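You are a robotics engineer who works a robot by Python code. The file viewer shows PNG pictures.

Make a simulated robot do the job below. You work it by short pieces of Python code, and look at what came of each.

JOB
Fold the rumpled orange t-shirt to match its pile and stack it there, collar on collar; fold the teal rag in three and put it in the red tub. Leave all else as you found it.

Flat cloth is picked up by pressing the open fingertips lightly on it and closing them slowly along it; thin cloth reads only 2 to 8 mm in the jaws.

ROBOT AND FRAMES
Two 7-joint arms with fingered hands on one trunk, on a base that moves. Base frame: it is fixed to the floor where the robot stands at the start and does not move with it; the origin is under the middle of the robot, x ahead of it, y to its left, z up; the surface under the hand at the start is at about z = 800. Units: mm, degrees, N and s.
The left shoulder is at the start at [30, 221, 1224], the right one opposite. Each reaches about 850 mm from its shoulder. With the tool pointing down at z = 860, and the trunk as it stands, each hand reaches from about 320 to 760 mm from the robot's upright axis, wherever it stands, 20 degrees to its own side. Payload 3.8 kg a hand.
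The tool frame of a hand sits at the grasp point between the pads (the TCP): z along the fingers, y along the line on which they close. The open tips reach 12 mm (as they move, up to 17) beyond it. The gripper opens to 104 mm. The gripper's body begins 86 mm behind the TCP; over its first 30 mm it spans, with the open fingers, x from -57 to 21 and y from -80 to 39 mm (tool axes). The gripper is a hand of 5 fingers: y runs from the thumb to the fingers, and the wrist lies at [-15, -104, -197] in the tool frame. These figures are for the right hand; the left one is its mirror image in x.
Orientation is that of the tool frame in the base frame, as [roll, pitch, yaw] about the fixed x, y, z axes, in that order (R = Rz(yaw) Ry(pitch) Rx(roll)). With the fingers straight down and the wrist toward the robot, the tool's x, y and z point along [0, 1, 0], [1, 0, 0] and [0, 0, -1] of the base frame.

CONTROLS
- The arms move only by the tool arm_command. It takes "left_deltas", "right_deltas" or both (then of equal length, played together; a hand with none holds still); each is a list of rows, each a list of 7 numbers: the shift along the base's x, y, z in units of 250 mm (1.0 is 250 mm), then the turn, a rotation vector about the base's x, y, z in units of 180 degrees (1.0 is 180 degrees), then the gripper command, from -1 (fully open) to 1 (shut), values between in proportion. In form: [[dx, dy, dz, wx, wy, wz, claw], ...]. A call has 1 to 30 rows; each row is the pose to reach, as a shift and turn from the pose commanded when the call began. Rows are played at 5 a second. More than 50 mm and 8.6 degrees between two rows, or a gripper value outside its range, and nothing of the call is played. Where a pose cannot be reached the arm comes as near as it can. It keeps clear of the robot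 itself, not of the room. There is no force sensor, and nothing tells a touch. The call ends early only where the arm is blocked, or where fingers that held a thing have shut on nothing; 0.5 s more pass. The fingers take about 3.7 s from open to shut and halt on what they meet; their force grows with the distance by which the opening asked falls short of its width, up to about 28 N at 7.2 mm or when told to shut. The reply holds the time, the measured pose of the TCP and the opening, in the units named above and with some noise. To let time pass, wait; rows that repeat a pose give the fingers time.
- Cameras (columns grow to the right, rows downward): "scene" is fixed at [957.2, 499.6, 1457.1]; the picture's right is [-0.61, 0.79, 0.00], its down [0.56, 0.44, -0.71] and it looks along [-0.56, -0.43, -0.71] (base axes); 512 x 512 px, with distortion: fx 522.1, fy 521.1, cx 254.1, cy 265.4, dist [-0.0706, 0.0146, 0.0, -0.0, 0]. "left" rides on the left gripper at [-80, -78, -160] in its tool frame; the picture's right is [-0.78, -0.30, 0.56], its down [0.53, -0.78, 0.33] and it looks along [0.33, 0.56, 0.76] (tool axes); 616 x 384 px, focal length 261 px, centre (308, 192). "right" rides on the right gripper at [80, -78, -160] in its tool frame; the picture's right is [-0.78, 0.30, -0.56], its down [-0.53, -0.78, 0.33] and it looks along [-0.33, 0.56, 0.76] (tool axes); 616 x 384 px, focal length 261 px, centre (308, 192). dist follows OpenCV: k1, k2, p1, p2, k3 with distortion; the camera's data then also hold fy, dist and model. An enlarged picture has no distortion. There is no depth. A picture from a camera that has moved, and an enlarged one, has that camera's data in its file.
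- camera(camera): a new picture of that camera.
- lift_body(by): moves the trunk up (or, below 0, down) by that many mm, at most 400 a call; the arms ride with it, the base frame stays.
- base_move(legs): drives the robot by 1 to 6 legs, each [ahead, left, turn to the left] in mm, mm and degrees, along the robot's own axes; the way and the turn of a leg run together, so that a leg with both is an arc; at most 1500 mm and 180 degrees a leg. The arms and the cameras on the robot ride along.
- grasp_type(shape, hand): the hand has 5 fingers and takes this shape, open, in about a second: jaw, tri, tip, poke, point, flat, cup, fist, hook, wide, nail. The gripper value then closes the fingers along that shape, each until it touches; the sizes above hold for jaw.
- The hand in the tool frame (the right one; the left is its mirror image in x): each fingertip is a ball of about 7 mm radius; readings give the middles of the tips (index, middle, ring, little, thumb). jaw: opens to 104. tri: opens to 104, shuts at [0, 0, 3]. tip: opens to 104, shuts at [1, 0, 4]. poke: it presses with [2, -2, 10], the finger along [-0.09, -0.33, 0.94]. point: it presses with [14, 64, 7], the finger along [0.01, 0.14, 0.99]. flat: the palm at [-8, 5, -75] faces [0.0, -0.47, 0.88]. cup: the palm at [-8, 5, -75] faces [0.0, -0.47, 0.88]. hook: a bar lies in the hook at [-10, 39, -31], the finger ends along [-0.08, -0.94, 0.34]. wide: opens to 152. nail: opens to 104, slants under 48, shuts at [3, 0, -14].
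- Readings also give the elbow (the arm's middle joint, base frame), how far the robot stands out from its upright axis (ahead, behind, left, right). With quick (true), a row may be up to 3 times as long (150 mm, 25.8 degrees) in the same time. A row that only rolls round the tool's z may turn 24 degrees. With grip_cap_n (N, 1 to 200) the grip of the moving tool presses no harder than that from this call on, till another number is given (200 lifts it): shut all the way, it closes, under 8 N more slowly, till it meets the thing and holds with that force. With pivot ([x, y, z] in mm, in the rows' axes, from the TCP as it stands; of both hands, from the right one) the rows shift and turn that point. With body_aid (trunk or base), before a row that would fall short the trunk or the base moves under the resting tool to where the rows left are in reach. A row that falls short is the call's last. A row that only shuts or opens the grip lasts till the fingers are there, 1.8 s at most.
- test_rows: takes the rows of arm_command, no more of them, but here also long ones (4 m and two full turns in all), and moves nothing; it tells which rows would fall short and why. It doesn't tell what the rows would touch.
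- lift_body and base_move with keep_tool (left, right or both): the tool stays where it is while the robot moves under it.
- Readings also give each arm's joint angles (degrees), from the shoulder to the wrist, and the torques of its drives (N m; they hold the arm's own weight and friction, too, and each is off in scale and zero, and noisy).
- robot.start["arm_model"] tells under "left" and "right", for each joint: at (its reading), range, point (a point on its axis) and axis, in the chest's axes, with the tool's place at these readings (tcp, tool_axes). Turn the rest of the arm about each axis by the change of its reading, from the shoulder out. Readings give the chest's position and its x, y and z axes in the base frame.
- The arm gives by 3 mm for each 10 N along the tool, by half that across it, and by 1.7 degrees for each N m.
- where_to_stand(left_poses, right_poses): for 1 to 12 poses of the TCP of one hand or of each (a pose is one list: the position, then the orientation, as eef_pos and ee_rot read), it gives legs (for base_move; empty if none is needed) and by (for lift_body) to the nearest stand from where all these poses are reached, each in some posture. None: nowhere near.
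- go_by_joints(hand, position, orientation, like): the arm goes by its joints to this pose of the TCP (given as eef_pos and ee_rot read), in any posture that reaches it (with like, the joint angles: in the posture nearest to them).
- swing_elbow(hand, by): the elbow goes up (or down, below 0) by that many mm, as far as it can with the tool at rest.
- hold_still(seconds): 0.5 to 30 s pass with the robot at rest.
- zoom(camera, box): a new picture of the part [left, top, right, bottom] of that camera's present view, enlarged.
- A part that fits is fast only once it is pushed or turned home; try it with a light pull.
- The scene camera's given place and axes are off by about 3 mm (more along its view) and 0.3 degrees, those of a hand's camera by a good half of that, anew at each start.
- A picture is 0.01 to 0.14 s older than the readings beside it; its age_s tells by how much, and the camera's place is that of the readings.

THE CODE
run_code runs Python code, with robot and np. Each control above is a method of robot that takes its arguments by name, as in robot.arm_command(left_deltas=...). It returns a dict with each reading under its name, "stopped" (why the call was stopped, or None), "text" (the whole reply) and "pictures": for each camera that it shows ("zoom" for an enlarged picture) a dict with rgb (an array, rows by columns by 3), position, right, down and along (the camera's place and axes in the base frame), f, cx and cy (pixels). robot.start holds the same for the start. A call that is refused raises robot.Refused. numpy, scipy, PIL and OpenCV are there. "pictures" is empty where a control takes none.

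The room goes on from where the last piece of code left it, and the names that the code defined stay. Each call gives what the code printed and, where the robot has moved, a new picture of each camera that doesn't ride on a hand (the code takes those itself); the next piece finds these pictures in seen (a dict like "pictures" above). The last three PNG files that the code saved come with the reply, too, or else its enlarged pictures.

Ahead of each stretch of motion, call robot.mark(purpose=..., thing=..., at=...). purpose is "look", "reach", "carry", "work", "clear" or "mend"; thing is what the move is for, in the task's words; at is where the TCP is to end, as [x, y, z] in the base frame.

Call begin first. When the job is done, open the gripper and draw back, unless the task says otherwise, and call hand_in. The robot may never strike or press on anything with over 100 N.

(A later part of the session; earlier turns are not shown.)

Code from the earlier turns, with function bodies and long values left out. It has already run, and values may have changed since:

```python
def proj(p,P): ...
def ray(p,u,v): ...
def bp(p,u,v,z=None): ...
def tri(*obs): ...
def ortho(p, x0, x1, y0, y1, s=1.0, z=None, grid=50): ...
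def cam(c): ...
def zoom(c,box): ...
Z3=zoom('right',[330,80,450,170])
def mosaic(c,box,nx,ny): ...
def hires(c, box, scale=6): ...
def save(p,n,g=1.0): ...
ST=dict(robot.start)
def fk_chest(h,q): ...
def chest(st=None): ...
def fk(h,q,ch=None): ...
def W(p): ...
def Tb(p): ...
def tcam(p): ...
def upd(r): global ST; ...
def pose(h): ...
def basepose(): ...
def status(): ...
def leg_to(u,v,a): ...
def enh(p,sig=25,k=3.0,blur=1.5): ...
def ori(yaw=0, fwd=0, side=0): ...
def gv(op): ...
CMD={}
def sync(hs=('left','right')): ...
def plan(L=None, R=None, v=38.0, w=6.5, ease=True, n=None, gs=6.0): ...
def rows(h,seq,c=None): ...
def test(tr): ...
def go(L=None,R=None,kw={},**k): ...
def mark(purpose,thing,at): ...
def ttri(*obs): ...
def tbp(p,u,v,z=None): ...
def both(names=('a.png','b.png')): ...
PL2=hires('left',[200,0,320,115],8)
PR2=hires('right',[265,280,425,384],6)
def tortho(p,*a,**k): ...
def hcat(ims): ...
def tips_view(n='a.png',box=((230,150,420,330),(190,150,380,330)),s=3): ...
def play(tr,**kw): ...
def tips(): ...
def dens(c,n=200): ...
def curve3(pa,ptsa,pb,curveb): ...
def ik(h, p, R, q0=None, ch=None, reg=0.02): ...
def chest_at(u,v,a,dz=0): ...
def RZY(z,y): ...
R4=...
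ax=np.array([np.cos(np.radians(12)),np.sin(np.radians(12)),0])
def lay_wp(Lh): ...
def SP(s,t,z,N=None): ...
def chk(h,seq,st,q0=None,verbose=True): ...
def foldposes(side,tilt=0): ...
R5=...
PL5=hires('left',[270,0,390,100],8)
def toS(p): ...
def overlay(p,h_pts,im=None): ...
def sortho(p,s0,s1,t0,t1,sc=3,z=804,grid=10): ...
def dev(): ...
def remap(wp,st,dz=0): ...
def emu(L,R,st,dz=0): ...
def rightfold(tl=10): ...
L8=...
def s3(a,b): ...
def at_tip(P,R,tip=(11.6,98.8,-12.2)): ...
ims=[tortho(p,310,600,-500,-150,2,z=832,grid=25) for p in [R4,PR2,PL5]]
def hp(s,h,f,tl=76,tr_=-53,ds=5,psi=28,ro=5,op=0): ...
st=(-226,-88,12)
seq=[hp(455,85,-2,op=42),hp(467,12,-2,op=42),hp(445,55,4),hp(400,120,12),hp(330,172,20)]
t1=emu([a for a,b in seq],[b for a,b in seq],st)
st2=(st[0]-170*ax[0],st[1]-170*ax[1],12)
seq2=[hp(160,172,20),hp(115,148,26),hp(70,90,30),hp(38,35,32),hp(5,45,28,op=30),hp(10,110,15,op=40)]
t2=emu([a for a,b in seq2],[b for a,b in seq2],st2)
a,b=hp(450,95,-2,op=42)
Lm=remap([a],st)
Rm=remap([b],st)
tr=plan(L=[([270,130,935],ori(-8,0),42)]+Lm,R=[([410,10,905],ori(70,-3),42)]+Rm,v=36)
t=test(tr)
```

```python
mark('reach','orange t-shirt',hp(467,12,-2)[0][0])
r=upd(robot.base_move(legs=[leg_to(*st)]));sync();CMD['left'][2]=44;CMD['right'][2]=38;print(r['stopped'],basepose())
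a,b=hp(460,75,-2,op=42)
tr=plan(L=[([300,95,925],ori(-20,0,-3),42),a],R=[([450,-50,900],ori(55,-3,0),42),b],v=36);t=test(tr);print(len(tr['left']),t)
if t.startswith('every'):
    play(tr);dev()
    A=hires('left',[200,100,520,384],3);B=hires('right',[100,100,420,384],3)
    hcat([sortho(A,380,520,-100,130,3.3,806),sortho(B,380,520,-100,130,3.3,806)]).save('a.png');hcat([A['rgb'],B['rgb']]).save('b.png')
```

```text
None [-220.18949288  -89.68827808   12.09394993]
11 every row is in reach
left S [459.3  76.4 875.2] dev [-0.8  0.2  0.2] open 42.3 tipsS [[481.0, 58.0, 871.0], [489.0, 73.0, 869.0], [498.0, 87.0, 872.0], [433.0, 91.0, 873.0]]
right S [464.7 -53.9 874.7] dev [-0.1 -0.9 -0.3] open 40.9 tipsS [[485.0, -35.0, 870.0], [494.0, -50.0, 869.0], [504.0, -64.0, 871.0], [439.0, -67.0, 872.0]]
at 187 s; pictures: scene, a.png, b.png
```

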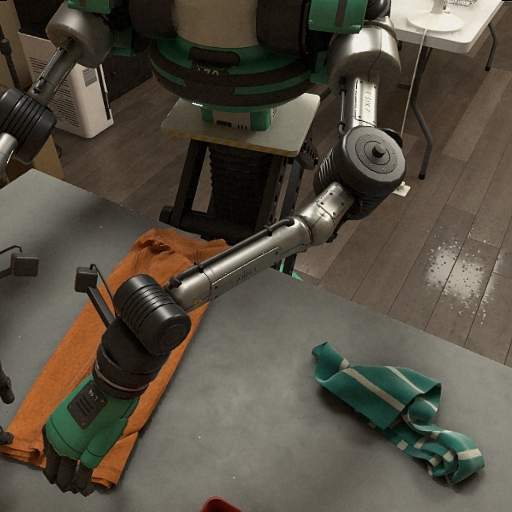

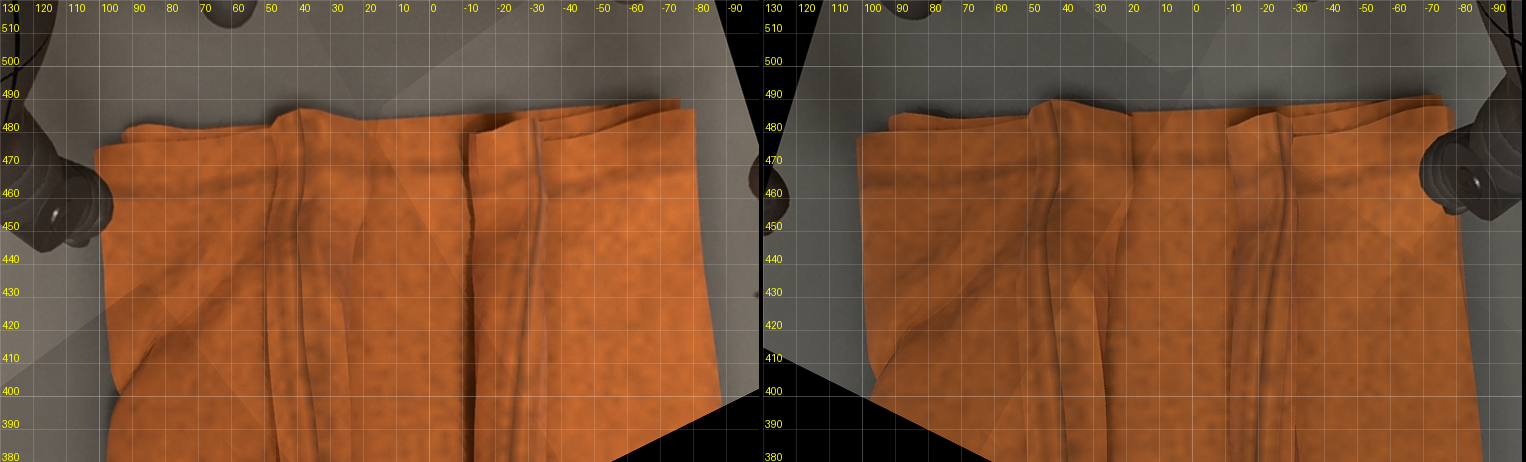

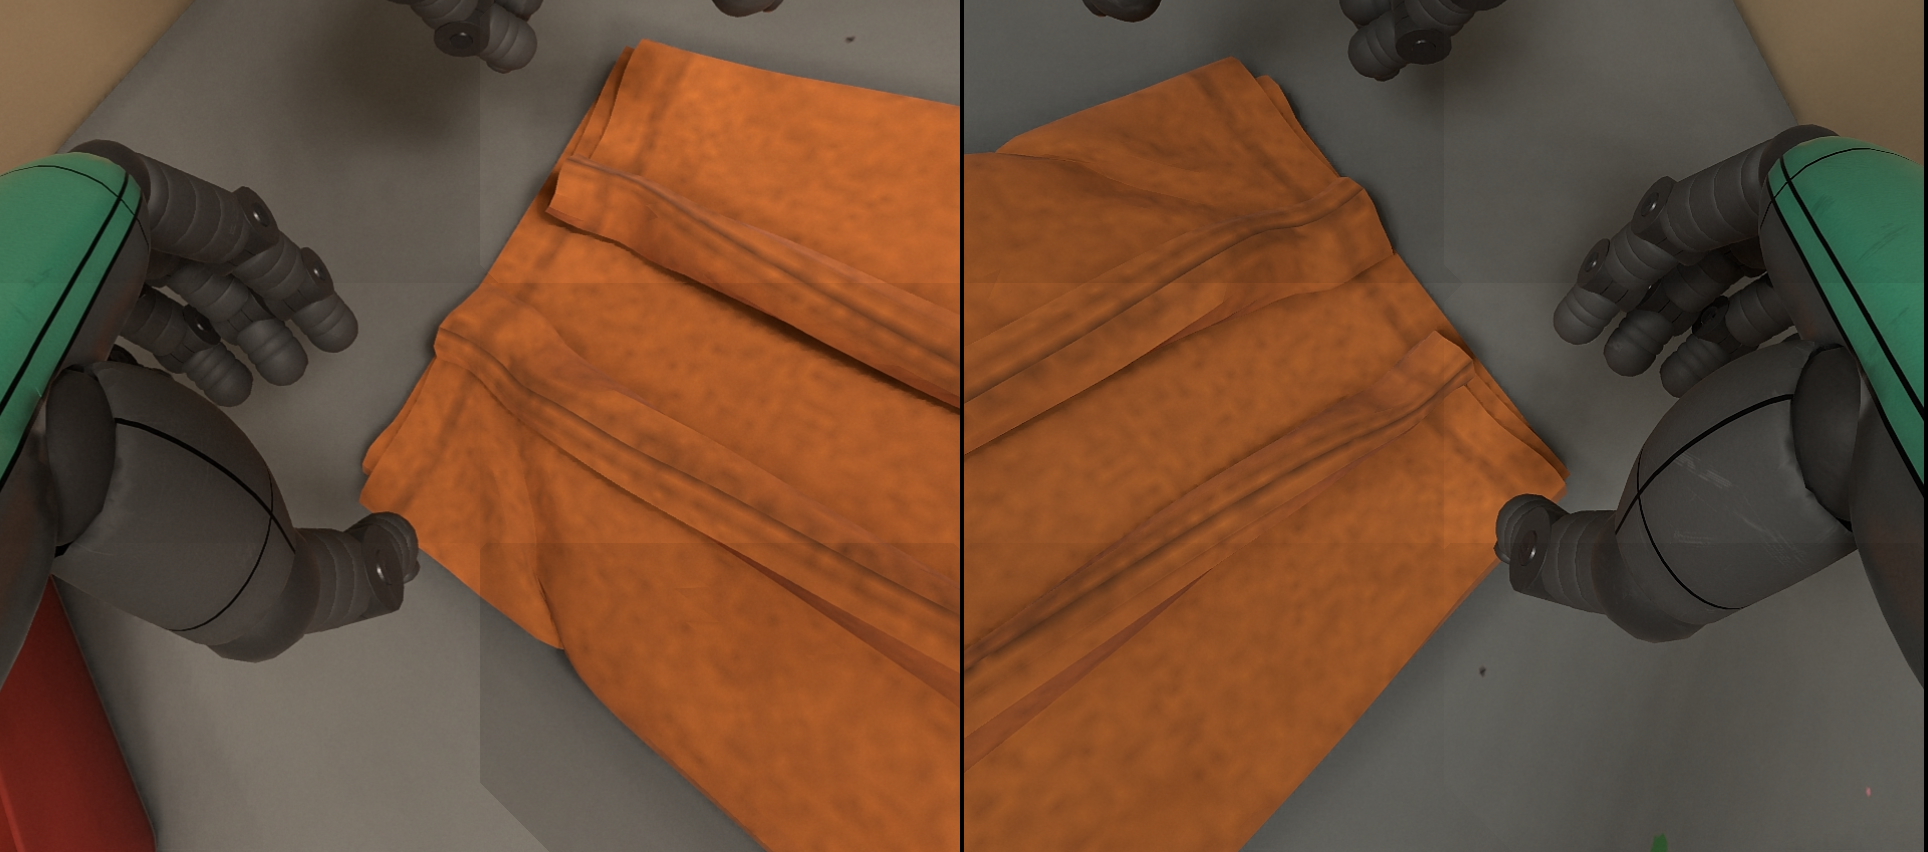

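```python
def hp2(s,h,f,op=0,tl=74,tr_=-54,ds=7,psi=25,ro=5): return hp(s,h,f,tl,tr_,ds,psi,ro,op)
def go2(seq,**k):
    tr=plan(L=[a for a,b in seq],R=[b for a,b in seq],**k);t=test(tr)
    if not t.startswith('every'): print(t);return False
    play(tr);return True
go2([hp2(463,38,-1.5,44),hp2(463,14,-1.5,44)],v=16);dev()
tips_view(box=((250,170,400,320),(220,170,370,320)))
```

```text
left S [462.3  73.4 815.9] dev [-0.6 -0.7  1.9] open 43.1 tipsS [[485.0, 56.0, 811.0], [492.0, 71.0, 810.0], [500.0, 86.0, 813.0], [436.0, 87.0, 814.0]]
right S [469.7 -54.4 815.2] dev [-0.2 -0.4  1.2] open 42.8 tipsS [[492.0, -37.0, 811.0], [500.0, -52.0, 810.0], [509.0, -67.0, 812.0], [443.0, -66.0, 813.0]]
at 189 s; pictures: scene, a.png
```

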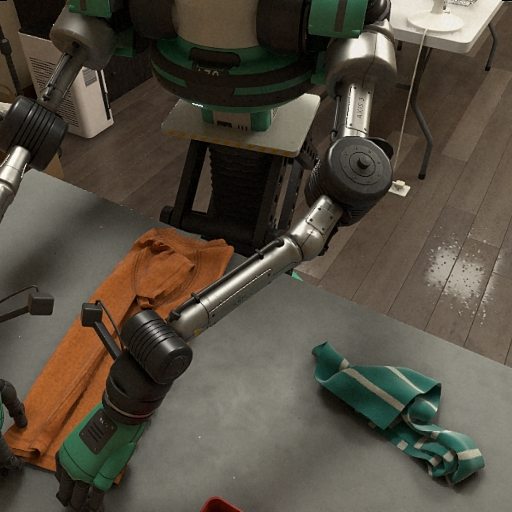

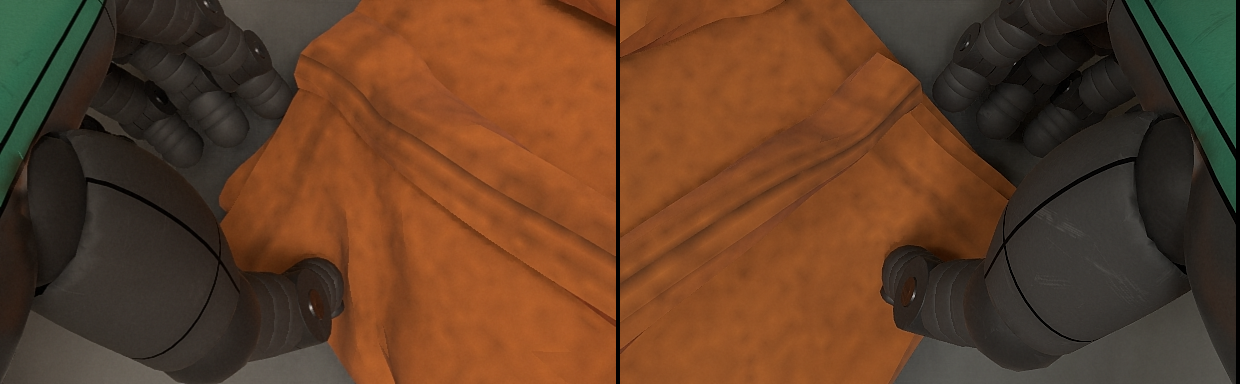

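```python
def sh(w,d): return (w[0]-d*ori(np.degrees(np.arctan2(w[1][1,1],w[1][0,1])))[:,1],w[1],w[2])
seq=[tuple(sh(w,d) for w in hp2(463,h,f,op)) for d,h,f,op in [(0.5,12.6,-0.5,41),(9,12.2,-2,15),(14,11.5,-3,0)]]
go2(seq,ease=False,gs=3.8);dev();tips()
tips_view('b.png',box=((250,170,400,320),(220,170,370,320)))
mark('work','orange t-shirt',hp(38,35,32)[0][0])
go2([hp2(447,35,0,0,tl=79,tr_=-59),hp2(432,70,6,0,tl=79,tr_=-60)],v=16);dev();tips()
A=zoom('left',[180,60,480,340]);B=zoom('right',[140,60,440,340]);hcat([A['rgb'],B['rgb']]).save('a.png');save(zoom('scene',[0,350,160,512]),'c.png',.75)
```

```text
left S [450.2  79.5 814.7] dev [-0.  -0.5  3.2] open 9.2 tipsS [[459.0, 68.0, 811.0], [466.0, 84.0, 810.0], [470.0, 100.0, 812.0], [447.0, 80.0, 815.0]]
right S [457.3 -60.4 814.1] dev [ 0.  -0.4  2.6] open 8.4 tipsS [[464.0, -47.0, 810.0], [472.0, -66.0, 809.0], [475.0, -83.0, 811.0], [453.0, -60.0, 814.0]]
left [[-6.5, 13.2, 3.8], [11.2, 12.7, 3.4], [26.7, 9.1, 0.4], [43.3, 11.0, -11.7], [-1.4, -3.0, 0.2]]
right [[8.9, 12.1, 4.7], [-11.6, 10.9, 3.1], [-27.8, 7.0, -0.1], [-41.5, 9.2, -12.1], [1.8, -4.0, 0.1]]
left S [431.5  78.9 869.6] dev [-0.5 -0.2 -0.4] open 8.7 tipsS [[442.0, 67.0, 867.0], [448.0, 82.0, 867.0], [450.0, 101.0, 868.0], [430.0, 79.0, 869.0]]
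right S [438.5 -60.7 870.2] dev [-0.3 -0.8  0.2] open 3.1 tipsS [[449.0, -52.0, 867.0], [452.0, -66.0, 867.0], [453.0, -84.0, 868.0], [435.0, -61.0, 869.0]]
left [[-5.7, 14.3, 4.4], [10.1, 13.7, 3.3], [27.3, 7.4, -0.1], [43.1, 10.0, -11.9], [-0.6, -1.7, 0.3]]
right [[3.2, 12.6, 5.0], [-11.2, 9.9, 3.4], [-27.6, 3.3, 0.4], [-42.9, 5.9, -11.9], [1.4, -3.7, 1.2]]
at 194 s; pictures: scene, b.png, a.png, c.png
```

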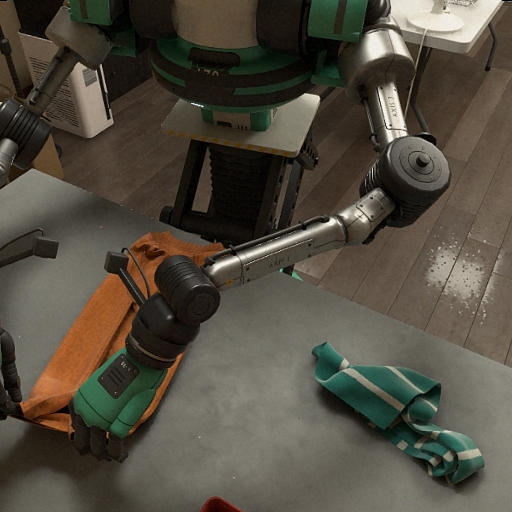

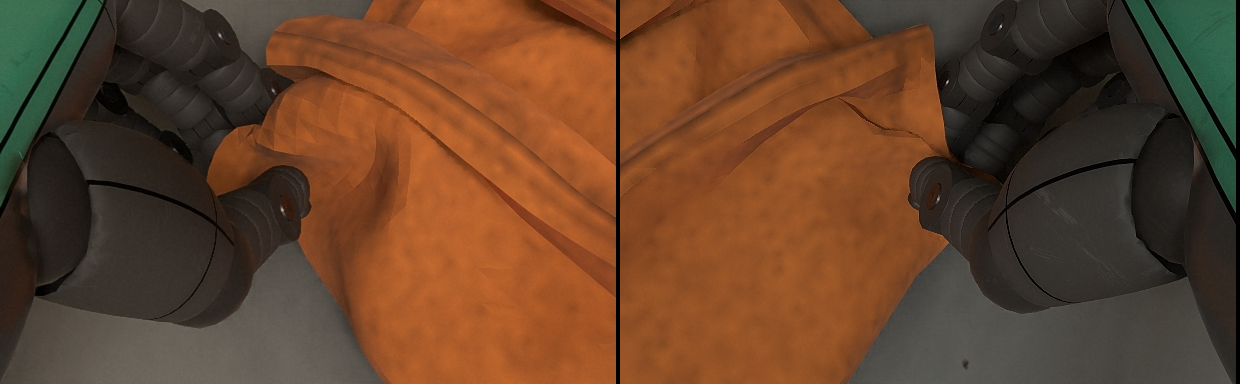

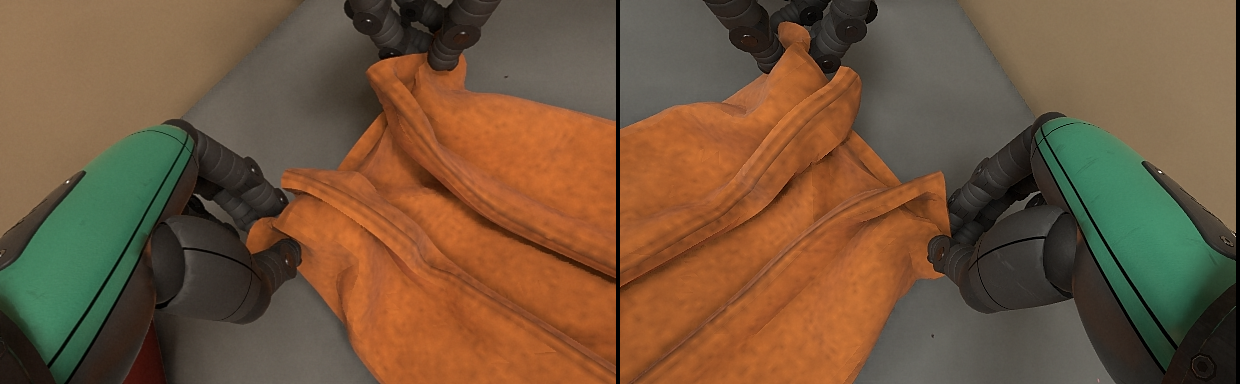

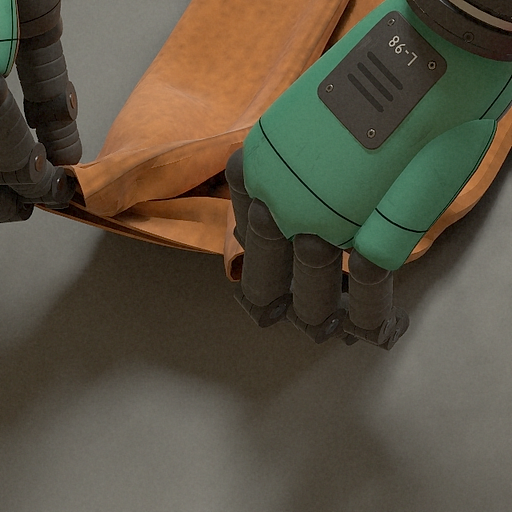

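```python
ok=go2([hp2(392,125,13,0,tl=80,tr_=-62),hp2(330,170,20,0,tl=79,tr_=-65)],v=22);dev()
if ok:
    r=upd(robot.base_move(legs=[[-165,0,0]]));print(r['stopped']);sync();CMD['left'][2]=0;CMD['right'][2]=0;dev();print(basepose())
    S7=hires('scene',[0,160,280,480],3.5);save(S7,'c.png',.85);L9,R9=both()
```

```text
left S [329.8  78.7 969.9] dev [-0.1 -0.4 -0.1] open 8.4 tipsS [[341.0, 67.0, 971.0], [348.0, 81.0, 970.0], [348.0, 101.0, 970.0], [328.0, 79.0, 969.0]]
right S [337.2 -65.3 969.9] dev [ 0.2 -0.2 -0.1] open 3.1 tipsS [[349.0, -58.0, 970.0], [351.0, -70.0, 969.0], [352.0, -89.0, 968.0], [334.0, -66.0, 968.0]]
None
left S [166.3  77.8 969.5] dev [0. 0. 0.] open 8.4 tipsS [[177.0, 66.0, 971.0], [184.0, 80.0, 970.0], [184.0, 100.0, 970.0], [165.0, 78.0, 969.0]]
right S [173.  -65.9 970. ] dev [0. 0. 0.] open 3.1 tipsS [[184.0, -58.0, 970.0], [187.0, -71.0, 969.0], [188.0, -90.0, 968.0], [170.0, -66.0, 968.0]]
[-383.32745791 -121.17326441   11.99394993]
at 198 s; pictures: scene, c.png, a.png, b.png
```

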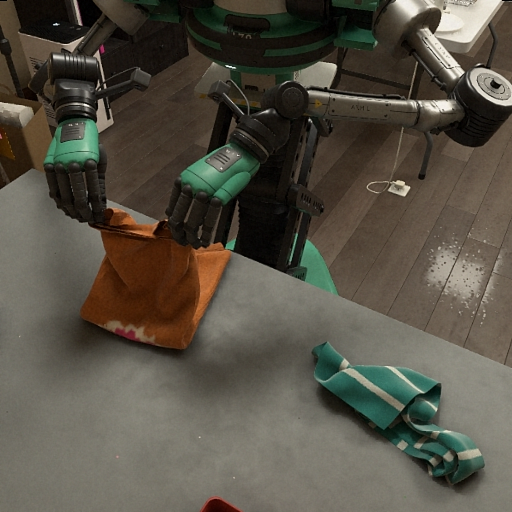

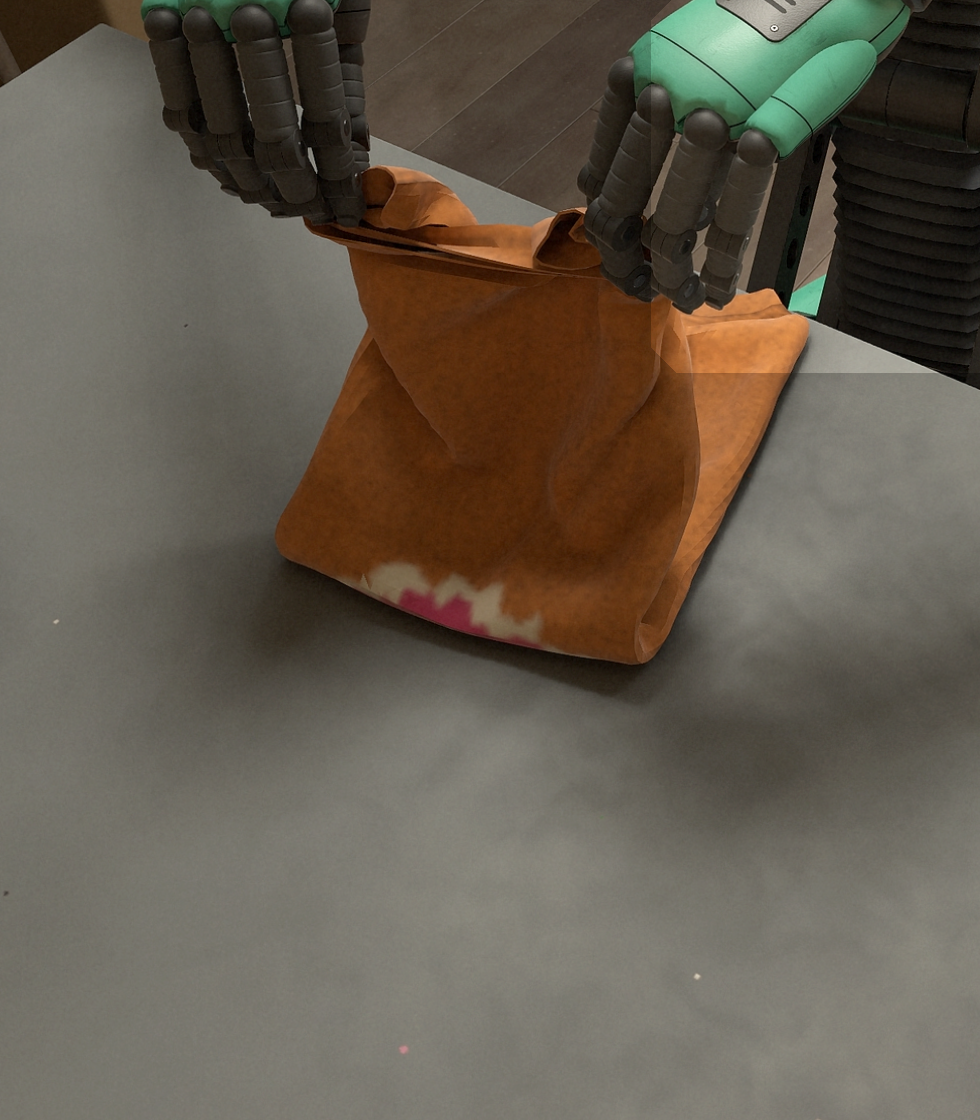

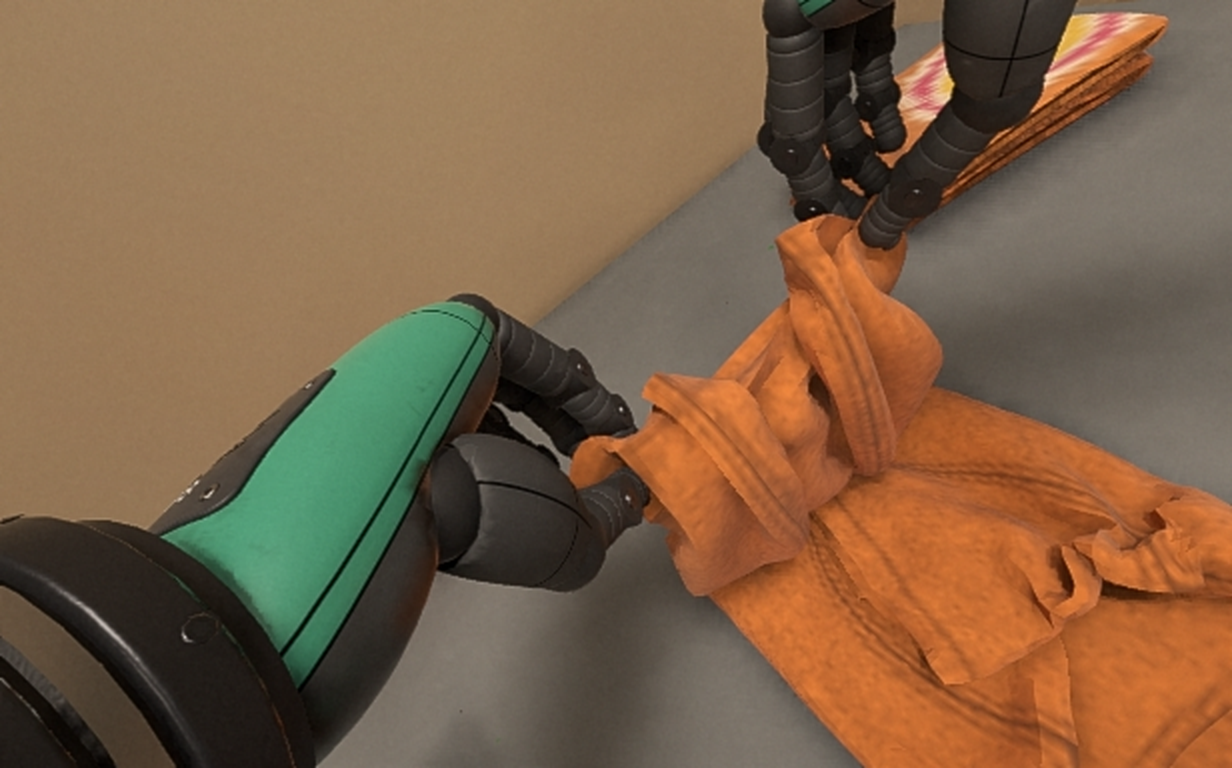

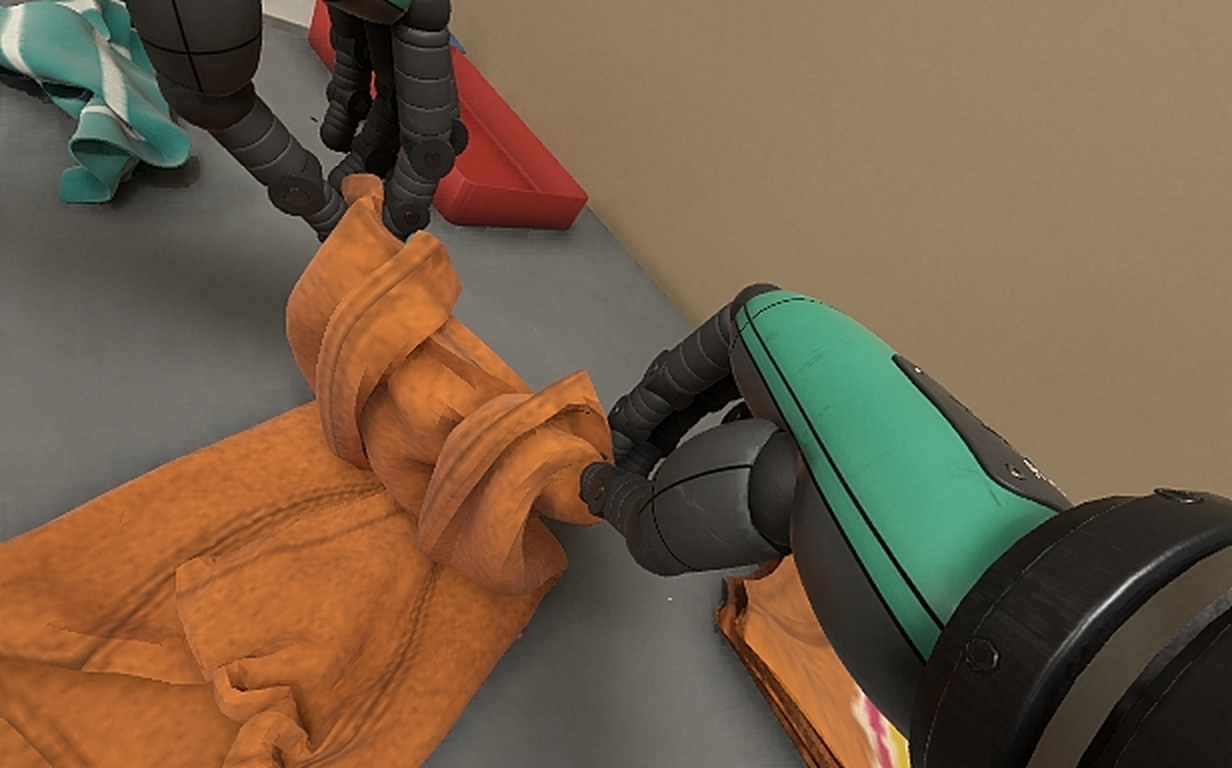

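```python
ok=go2([hp2(112,140,26,0,tl=78,tr_=-68,ds=5),hp2(68,85,30,0,tl=77,tr_=-71,ds=3),hp2(42,42,32,0,tl=76,tr_=-73,ds=2)],v=20);dev()
A=hires('left',[200,0,616,384],2.5);B=hires('right',[0,0,416,384],2.5);S7=hires('scene',[40,160,280,400],4)
hcat([sortho(S7,-40,290,-130,130,2,815,25),sortho(A,-40,290,-130,130,2,808,25),sortho(B,-40,290,-130,130,2,808,25)]).save('a.png');hcat([A['rgb'],B['rgb']]).save('b.png');save(S7,'c.png',.85)
```

```text
left S [ 40.9  75.9 842.2] dev [-1.  -0.4  0.2] open 8.4 tipsS [[52.0, 65.0, 846.0], [59.0, 80.0, 845.0], [57.0, 98.0, 843.0], [39.0, 75.0, 842.0]]
right S [ 42.7 -72.7 842.3] dev [-1.3  0.   0.3] open 2.8 tipsS [[54.0, -65.0, 845.0], [57.0, -78.0, 844.0], [57.0, -96.0, 841.0], [41.0, -71.0, 840.0]]
at 203 s; pictures: scene, a.png, c.png
```

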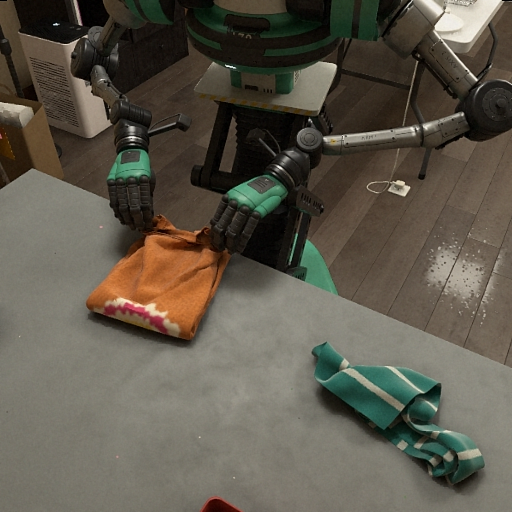

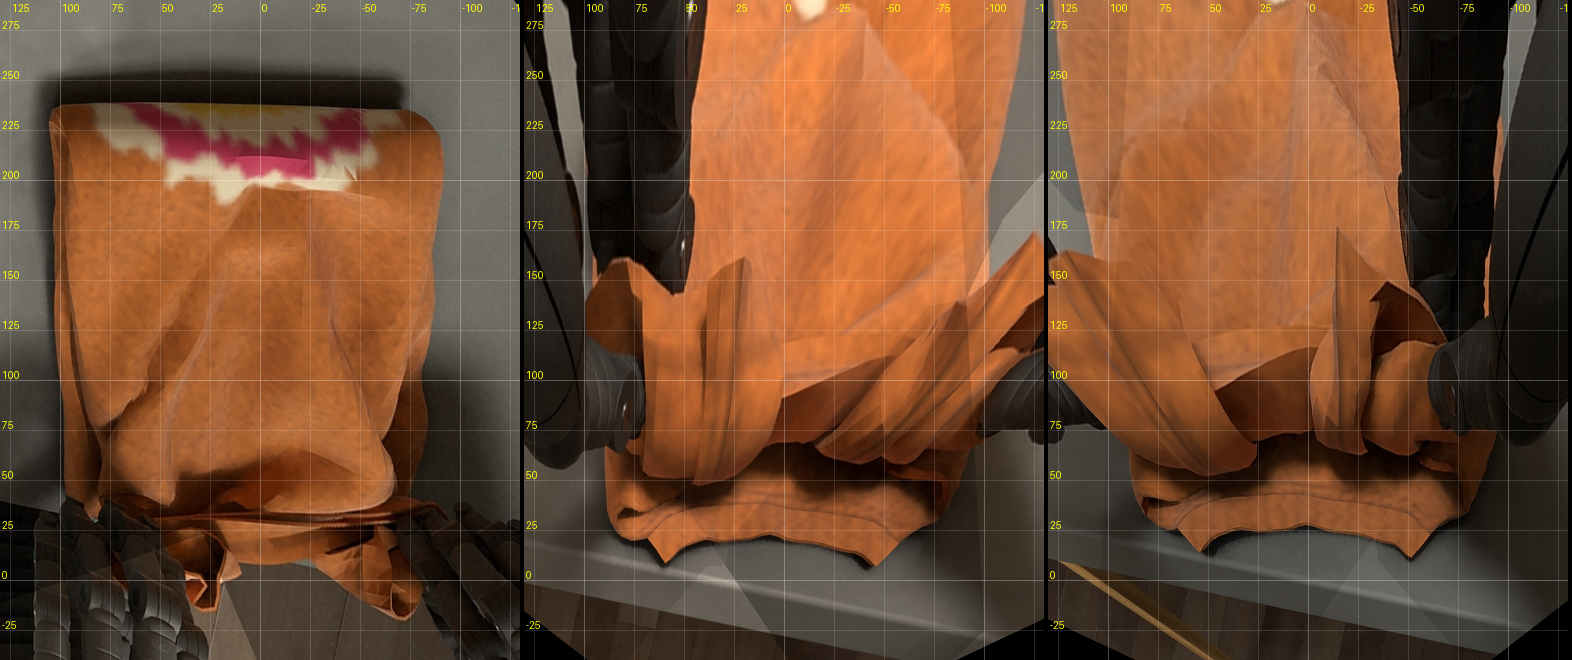

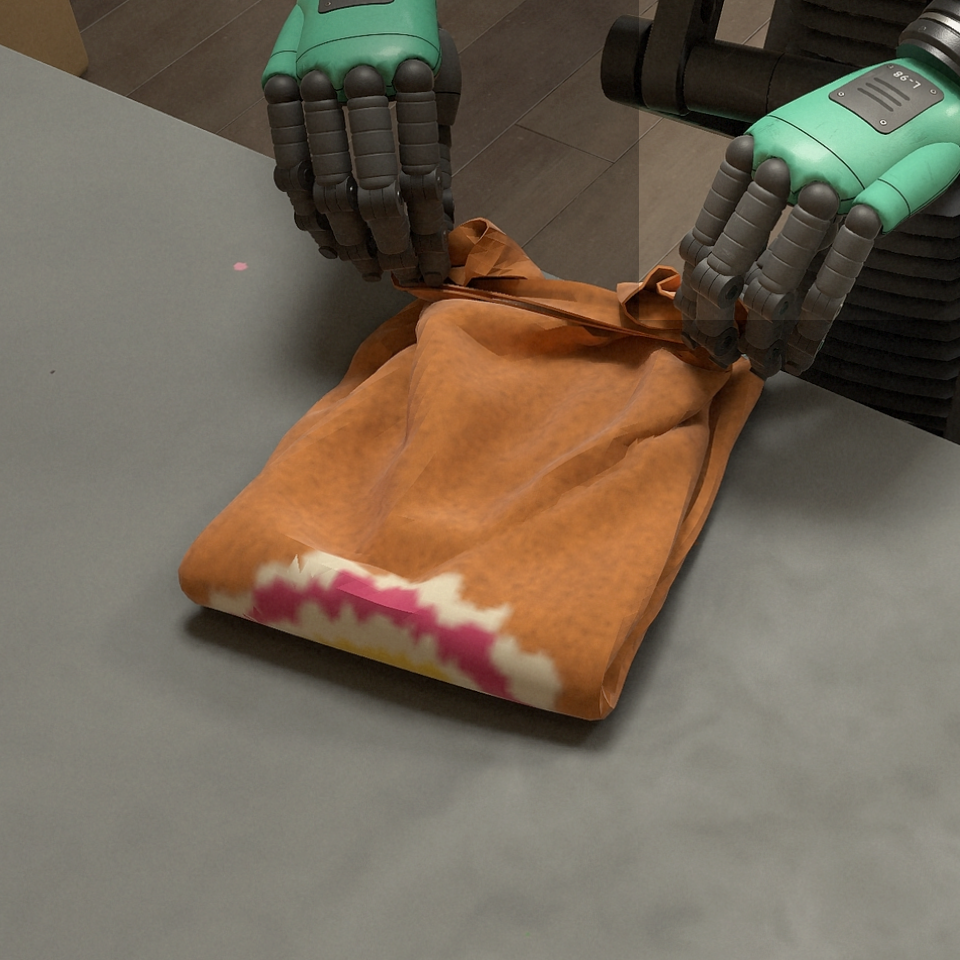

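```python
mark('clear','orange t-shirt',hp2(10,110,15)[0][0])
ok=go2([hp2(40,40,30,30,tl=77,tr_=-74,ds=2),hp2(-8,40,26,34,tl=79,tr_=-76,ds=2),hp2(5,75,18,40,tl=80,tr_=-76,ds=2),hp2(70,120,8,44,tl=80,tr_=-76,ds=2)],v=18,gs=6);dev()
A=hires('left',[200,0,616,384],2.5);B=hires('right',[0,0,416,384],2.5);S7=hires('scene',[40,160,280,400],4)
hcat([sortho(S7,-40,290,-130,130,2,815,25),sortho(A,-40,290,-130,130,2,815,25),sortho(B,-40,290,-130,130,2,815,25)]).save('a.png');hcat([A['rgb'][:,:950],B['rgb'][:,90:]]).save('b.png');save(S7,'c.png',.85)
```

```text
left S [ 69.2  80.2 921.2] dev [-0.8  0.   1.2] open 42.6 tipsS [[92.0, 63.0, 922.0], [100.0, 78.0, 921.0], [108.0, 93.0, 922.0], [43.0, 92.0, 914.0]]
right S [ 71.4 -75.5 920.3] dev [-0.7  0.4  0.3] open 42.0 tipsS [[95.0, -58.0, 921.0], [103.0, -73.0, 920.0], [109.0, -89.0, 922.0], [45.0, -87.0, 913.0]]
at 207 s; pictures: scene, a.png, b.png, c.png
```

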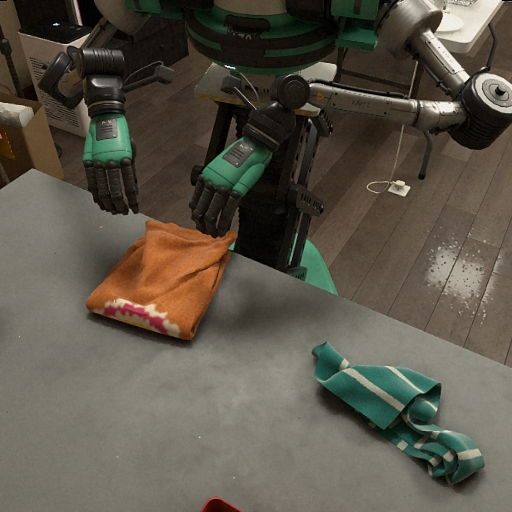

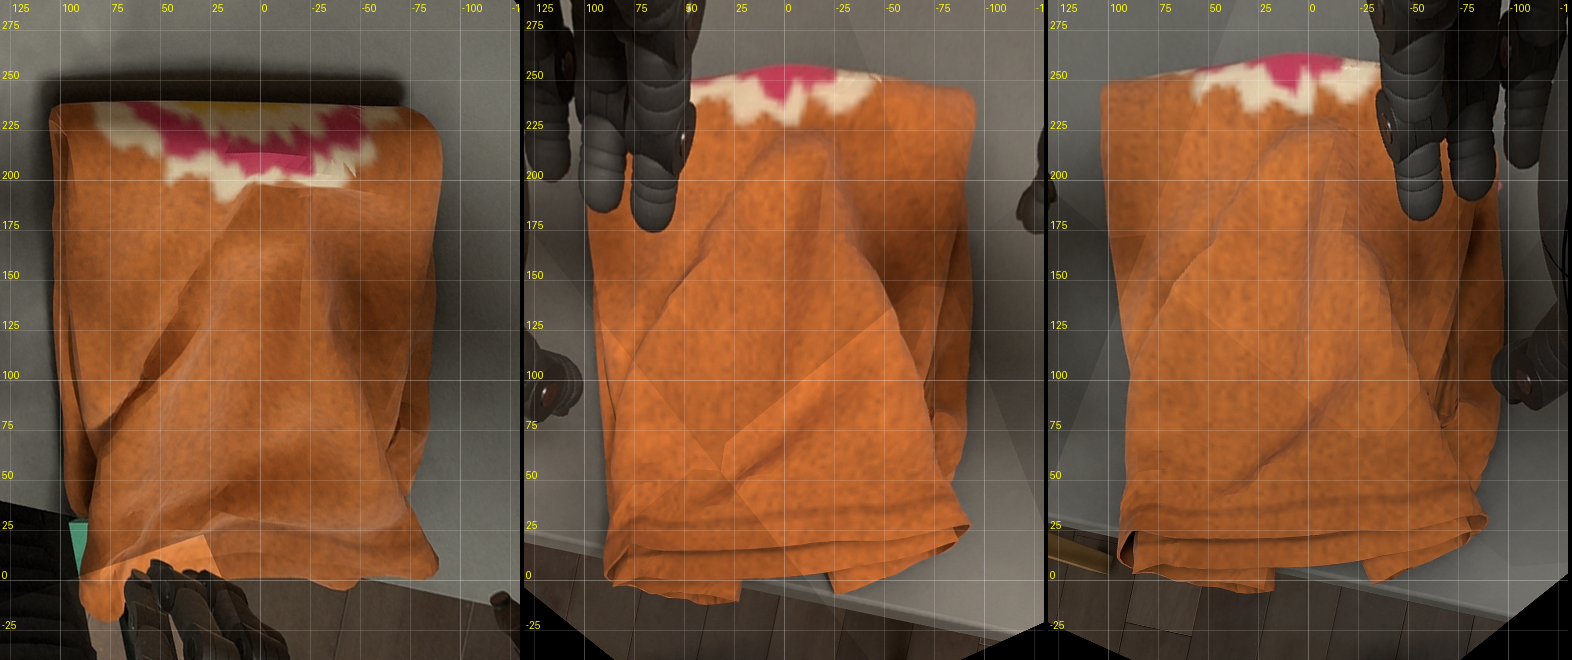

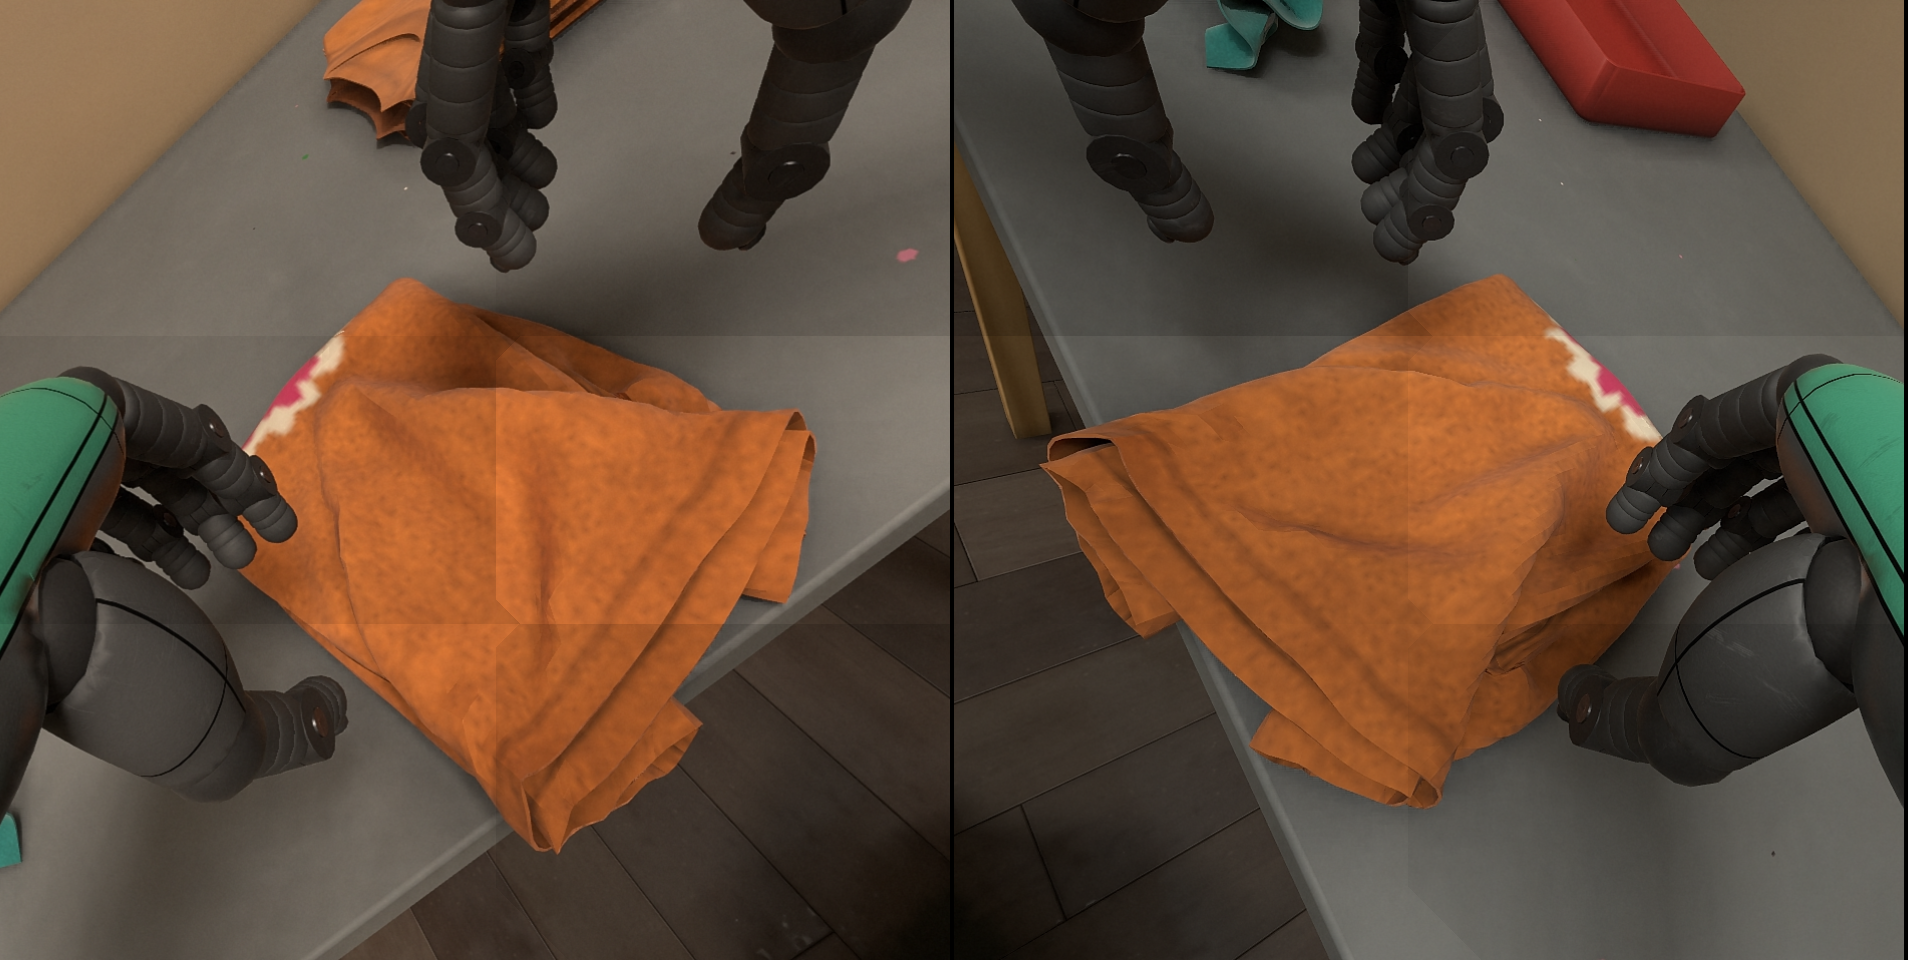

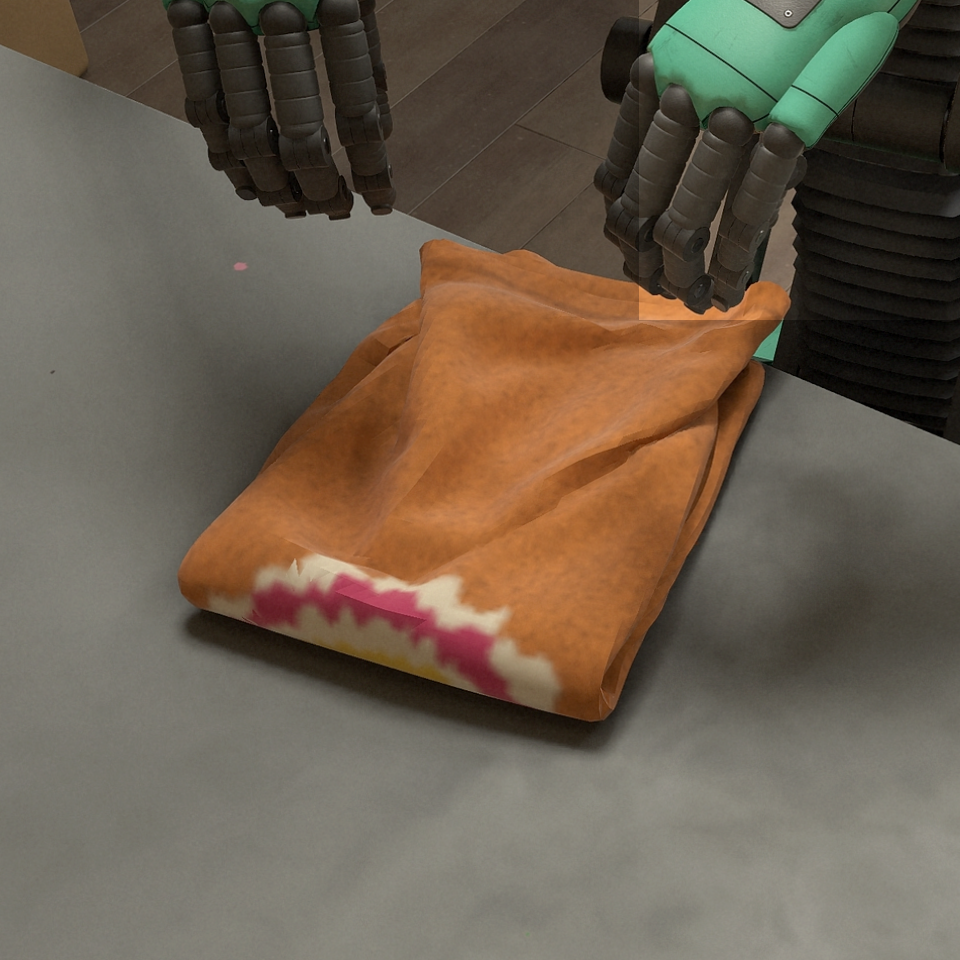

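```python
for z in [150,200,250,300,350]:
    print(z,'seam',tbp(R5,222/2,511/2,z),tbp(R5,100/2,511/2,z),'front',tbp(R5,243/2,420/2,z),'corner',tbp(R5,200/2,335/2,z),'side',tbp(R5,60/2,297/2,z),'corner r',tbp(R5,150/2,715/2,z))
Rr=cam('right');Lr=cam('left')
print(ST['stands out'])
im=tortho(R5,-500,150,-400,450,1,z=250);im.save('a.png')
print('leg foot',tbp(B,(1030-954+90),437,0),tbp(B,(1010-954+90),437,0))
```

```text
150 seam [-41.3  40.8 150. ] [-169.4   37.5  150. ] front [-39.1 177.7 150. ] corner [-114.9  305.6  150. ] side [-274.5  328.2  150. ] corner r [ -70.2 -206.8  150. ]
200 seam [-39.1  33.6 200. ] [-160.4   30.5  200. ] front [-37.  163.2 200. ] corner [-108.8  284.4  200. ] side [-260.   305.7  200. ] corner r [ -66.5 -200.9  200. ]
250 seam [-37.   26.3 250. ] [-151.5   23.4  250. ] front [-35.  148.8 250. ] corner [-102.7  263.1  250. ] side [-245.5  283.3  250. ] corner r [ -62.8 -195.1  250. ]
300 seam [-34.8  19.1 300. ] [-142.5   16.4  300. ] front [-32.9 134.3 300. ] corner [-96.7 241.9 300. ] side [-231.   260.9  300. ] corner r [ -59.1 -189.2  300. ]
350 seam [-32.6  11.8 350. ] [-133.6    9.3  350. ] front [-30.9 119.8 350. ] corner [-90.6 220.6 350. ] side [-216.5  238.4  350. ] corner r [ -55.4 -183.4  350. ]
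[530.0, 370.0, 510.0, 470.0]
leg foot [ 49.3 557.9   0. ] [ 29.4 563.6   0. ]
at 207 s; pictures: a.png
```

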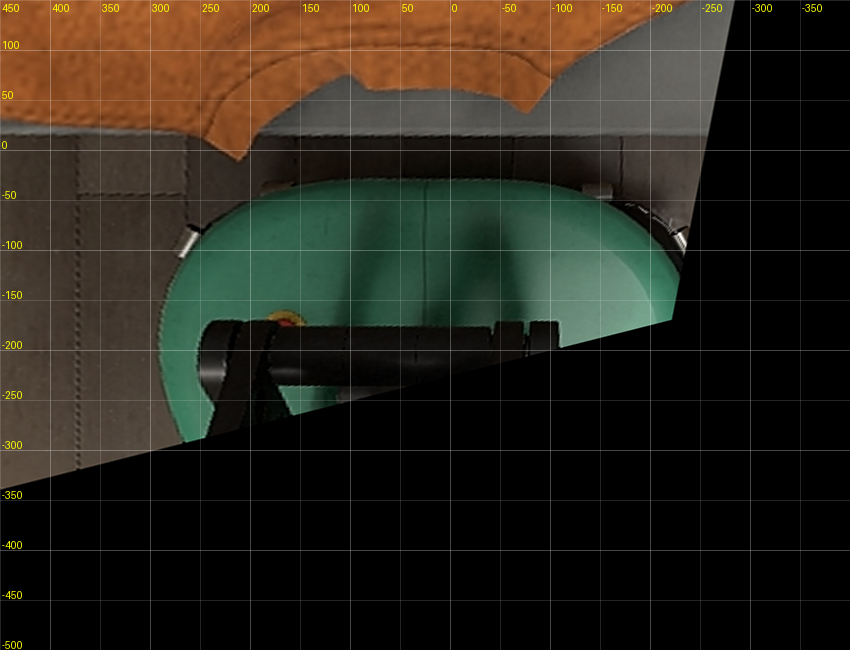

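```python
PA=np.radians(85.);pa=np.array([np.cos(PA),np.sin(PA),0]);pl_=np.array([-pa[1],pa[0],0])   # pa: toward the collar; pl_: toward the near side
PN=np.array([452,-188,0.])   # middle between the pile's neck tips
def pw(p,z,f,yl,yr,op=0,half=70,off=0,sl=0,sr=0):
    c=PN-p*pa+off*pl_+[0,0,z]
    return (c+half*pl_,ori(yl,f,sl),op),(c-half*pl_,ori(yr,f,sr),op)
def layseq(yl,yr,sl=0,sr=0):
    return [pw(-10,1090,48,yl,yr,sl=sl,sr=sr),pw(0,1045,48,yl,yr,sl=sl,sr=sr),pw(105,945,42,yl,yr,sl=sl,sr=sr),pw(206,868,33,yl,yr,sl=sl,sr=sr),pw(250,868,28,yl,yr,32,sl=sl,sr=sr),pw(250,950,15,yl,yr,40,sl=sl,sr=sr)]
for st in [(-265,-390,18),(-265,-410,22),(-260,-420,15)]:
    for yl,yr in [(20,55),(28,62),(15,50)]:
        seq=layseq(yl,yr);print(st,yl,yr,emu([a for a,b in seq],[b for a,b in seq],st))
```

```text
(-265, -390, 18) 20 55 every row is in reach
(-265, -390, 18) 28 62 left hand would fall short: row 23, 24, 25, 26, 27, 28, 29, 30 (row 23: joint 2 at its end (1 is at the shoulder); short by 7.0 mm and 0.0 degrees; no clear posture reaches the last pose from here; it does with the base 100.0 mm ahead and 0.0 to the left and the trunk moved by -150.0; with body_aid the robot looks for a place from which the rows are in reach)
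(-265, -390, 18) 15 50 every row is in reach
(-265, -410, 22) 20 55 left hand would fall short: row 28, 29, 30 (row 28: joint 2 at its end (1 is at the shoulder); short by 8.0 mm and 3.0 degrees; the last pose is in reach with the trunk moved by -50.0 mm; with body_aid the robot looks for a place from which the rows are in reach)
(-265, -410, 22) 28 62 left hand would fall short: row 22, 23, 24, 25, 26, 27, 28, 29, 30 (row 22: joint 2 at its end (1 is at the shoulder); short by 9.0 mm and 1.0 degrees; no clear posture reaches the last pose from here; it does with the base -71.0 mm ahead and -71.0 to the left and the trunk moved by -150.0; with body_aid the robot looks for a place from which the rows are in reach)
(-265, -410, 22) 15 50 every row is in reach
(-260, -420, 15) 20 55 every row is in reach
(-260, -420, 15) 28 62 right hand would fall short: row 11, 12, 13, 14, 15 (row 11: the arm is stretched; short by 4.0 mm and 1.0 degrees; another posture of the arm reaches the last pose; with body_aid the robot looks for a place from which the rows are in reach)
(-260, -420, 15) 15 50 every row is in reach
at 207 s; pictures: scene
```

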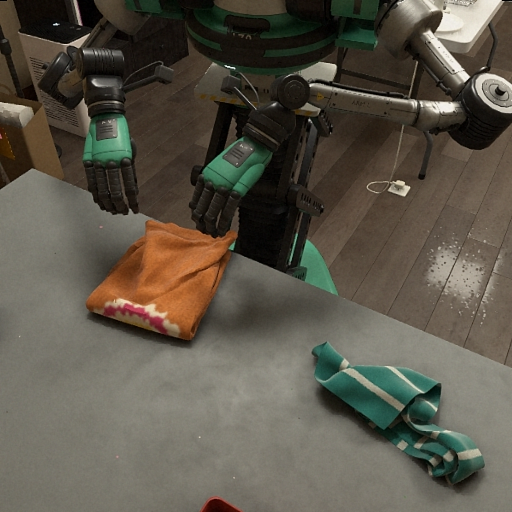

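```python
def fp(s,h,f,op,tl=75,tr_=-63,ds=-2):
    return (SP(s,tl,800+h),ori(12-34,f,-5),op),(SP(s+ds,tr_,800+h),ori(12-2,f,6),op)
mark('reach','orange t-shirt',fp(233,20,-12,46)[0][0])
ok=go2([fp(170,110,-3,46),fp(232,80,-12,46)],v=32);dev()
A=hires('left',[200,100,520,384],3);B=hires('right',[100,100,420,384],3)
hcat([sortho(A,160,290,-110,130,3.2,822),sortho(B,160,290,-110,130,3.2,822)]).save('a.png');hcat([A['rgb'],B['rgb']]).save('b.png')
```

```text
left S [231.2  75.3 881. ] dev [-0.8  0.2  1. ] open 45.1 tipsS [[250.0, 54.0, 871.0], [260.0, 68.0, 870.0], [272.0, 82.0, 872.0], [206.0, 93.0, 884.0]]
right S [229.3 -62.7 880.3] dev [-0.7  0.1  0.3] open 44.8 tipsS [[256.0, -56.0, 871.0], [258.0, -74.0, 869.0], [258.0, -91.0, 872.0], [199.0, -62.0, 884.0]]
at 209 s; pictures: scene, a.png, b.png
```

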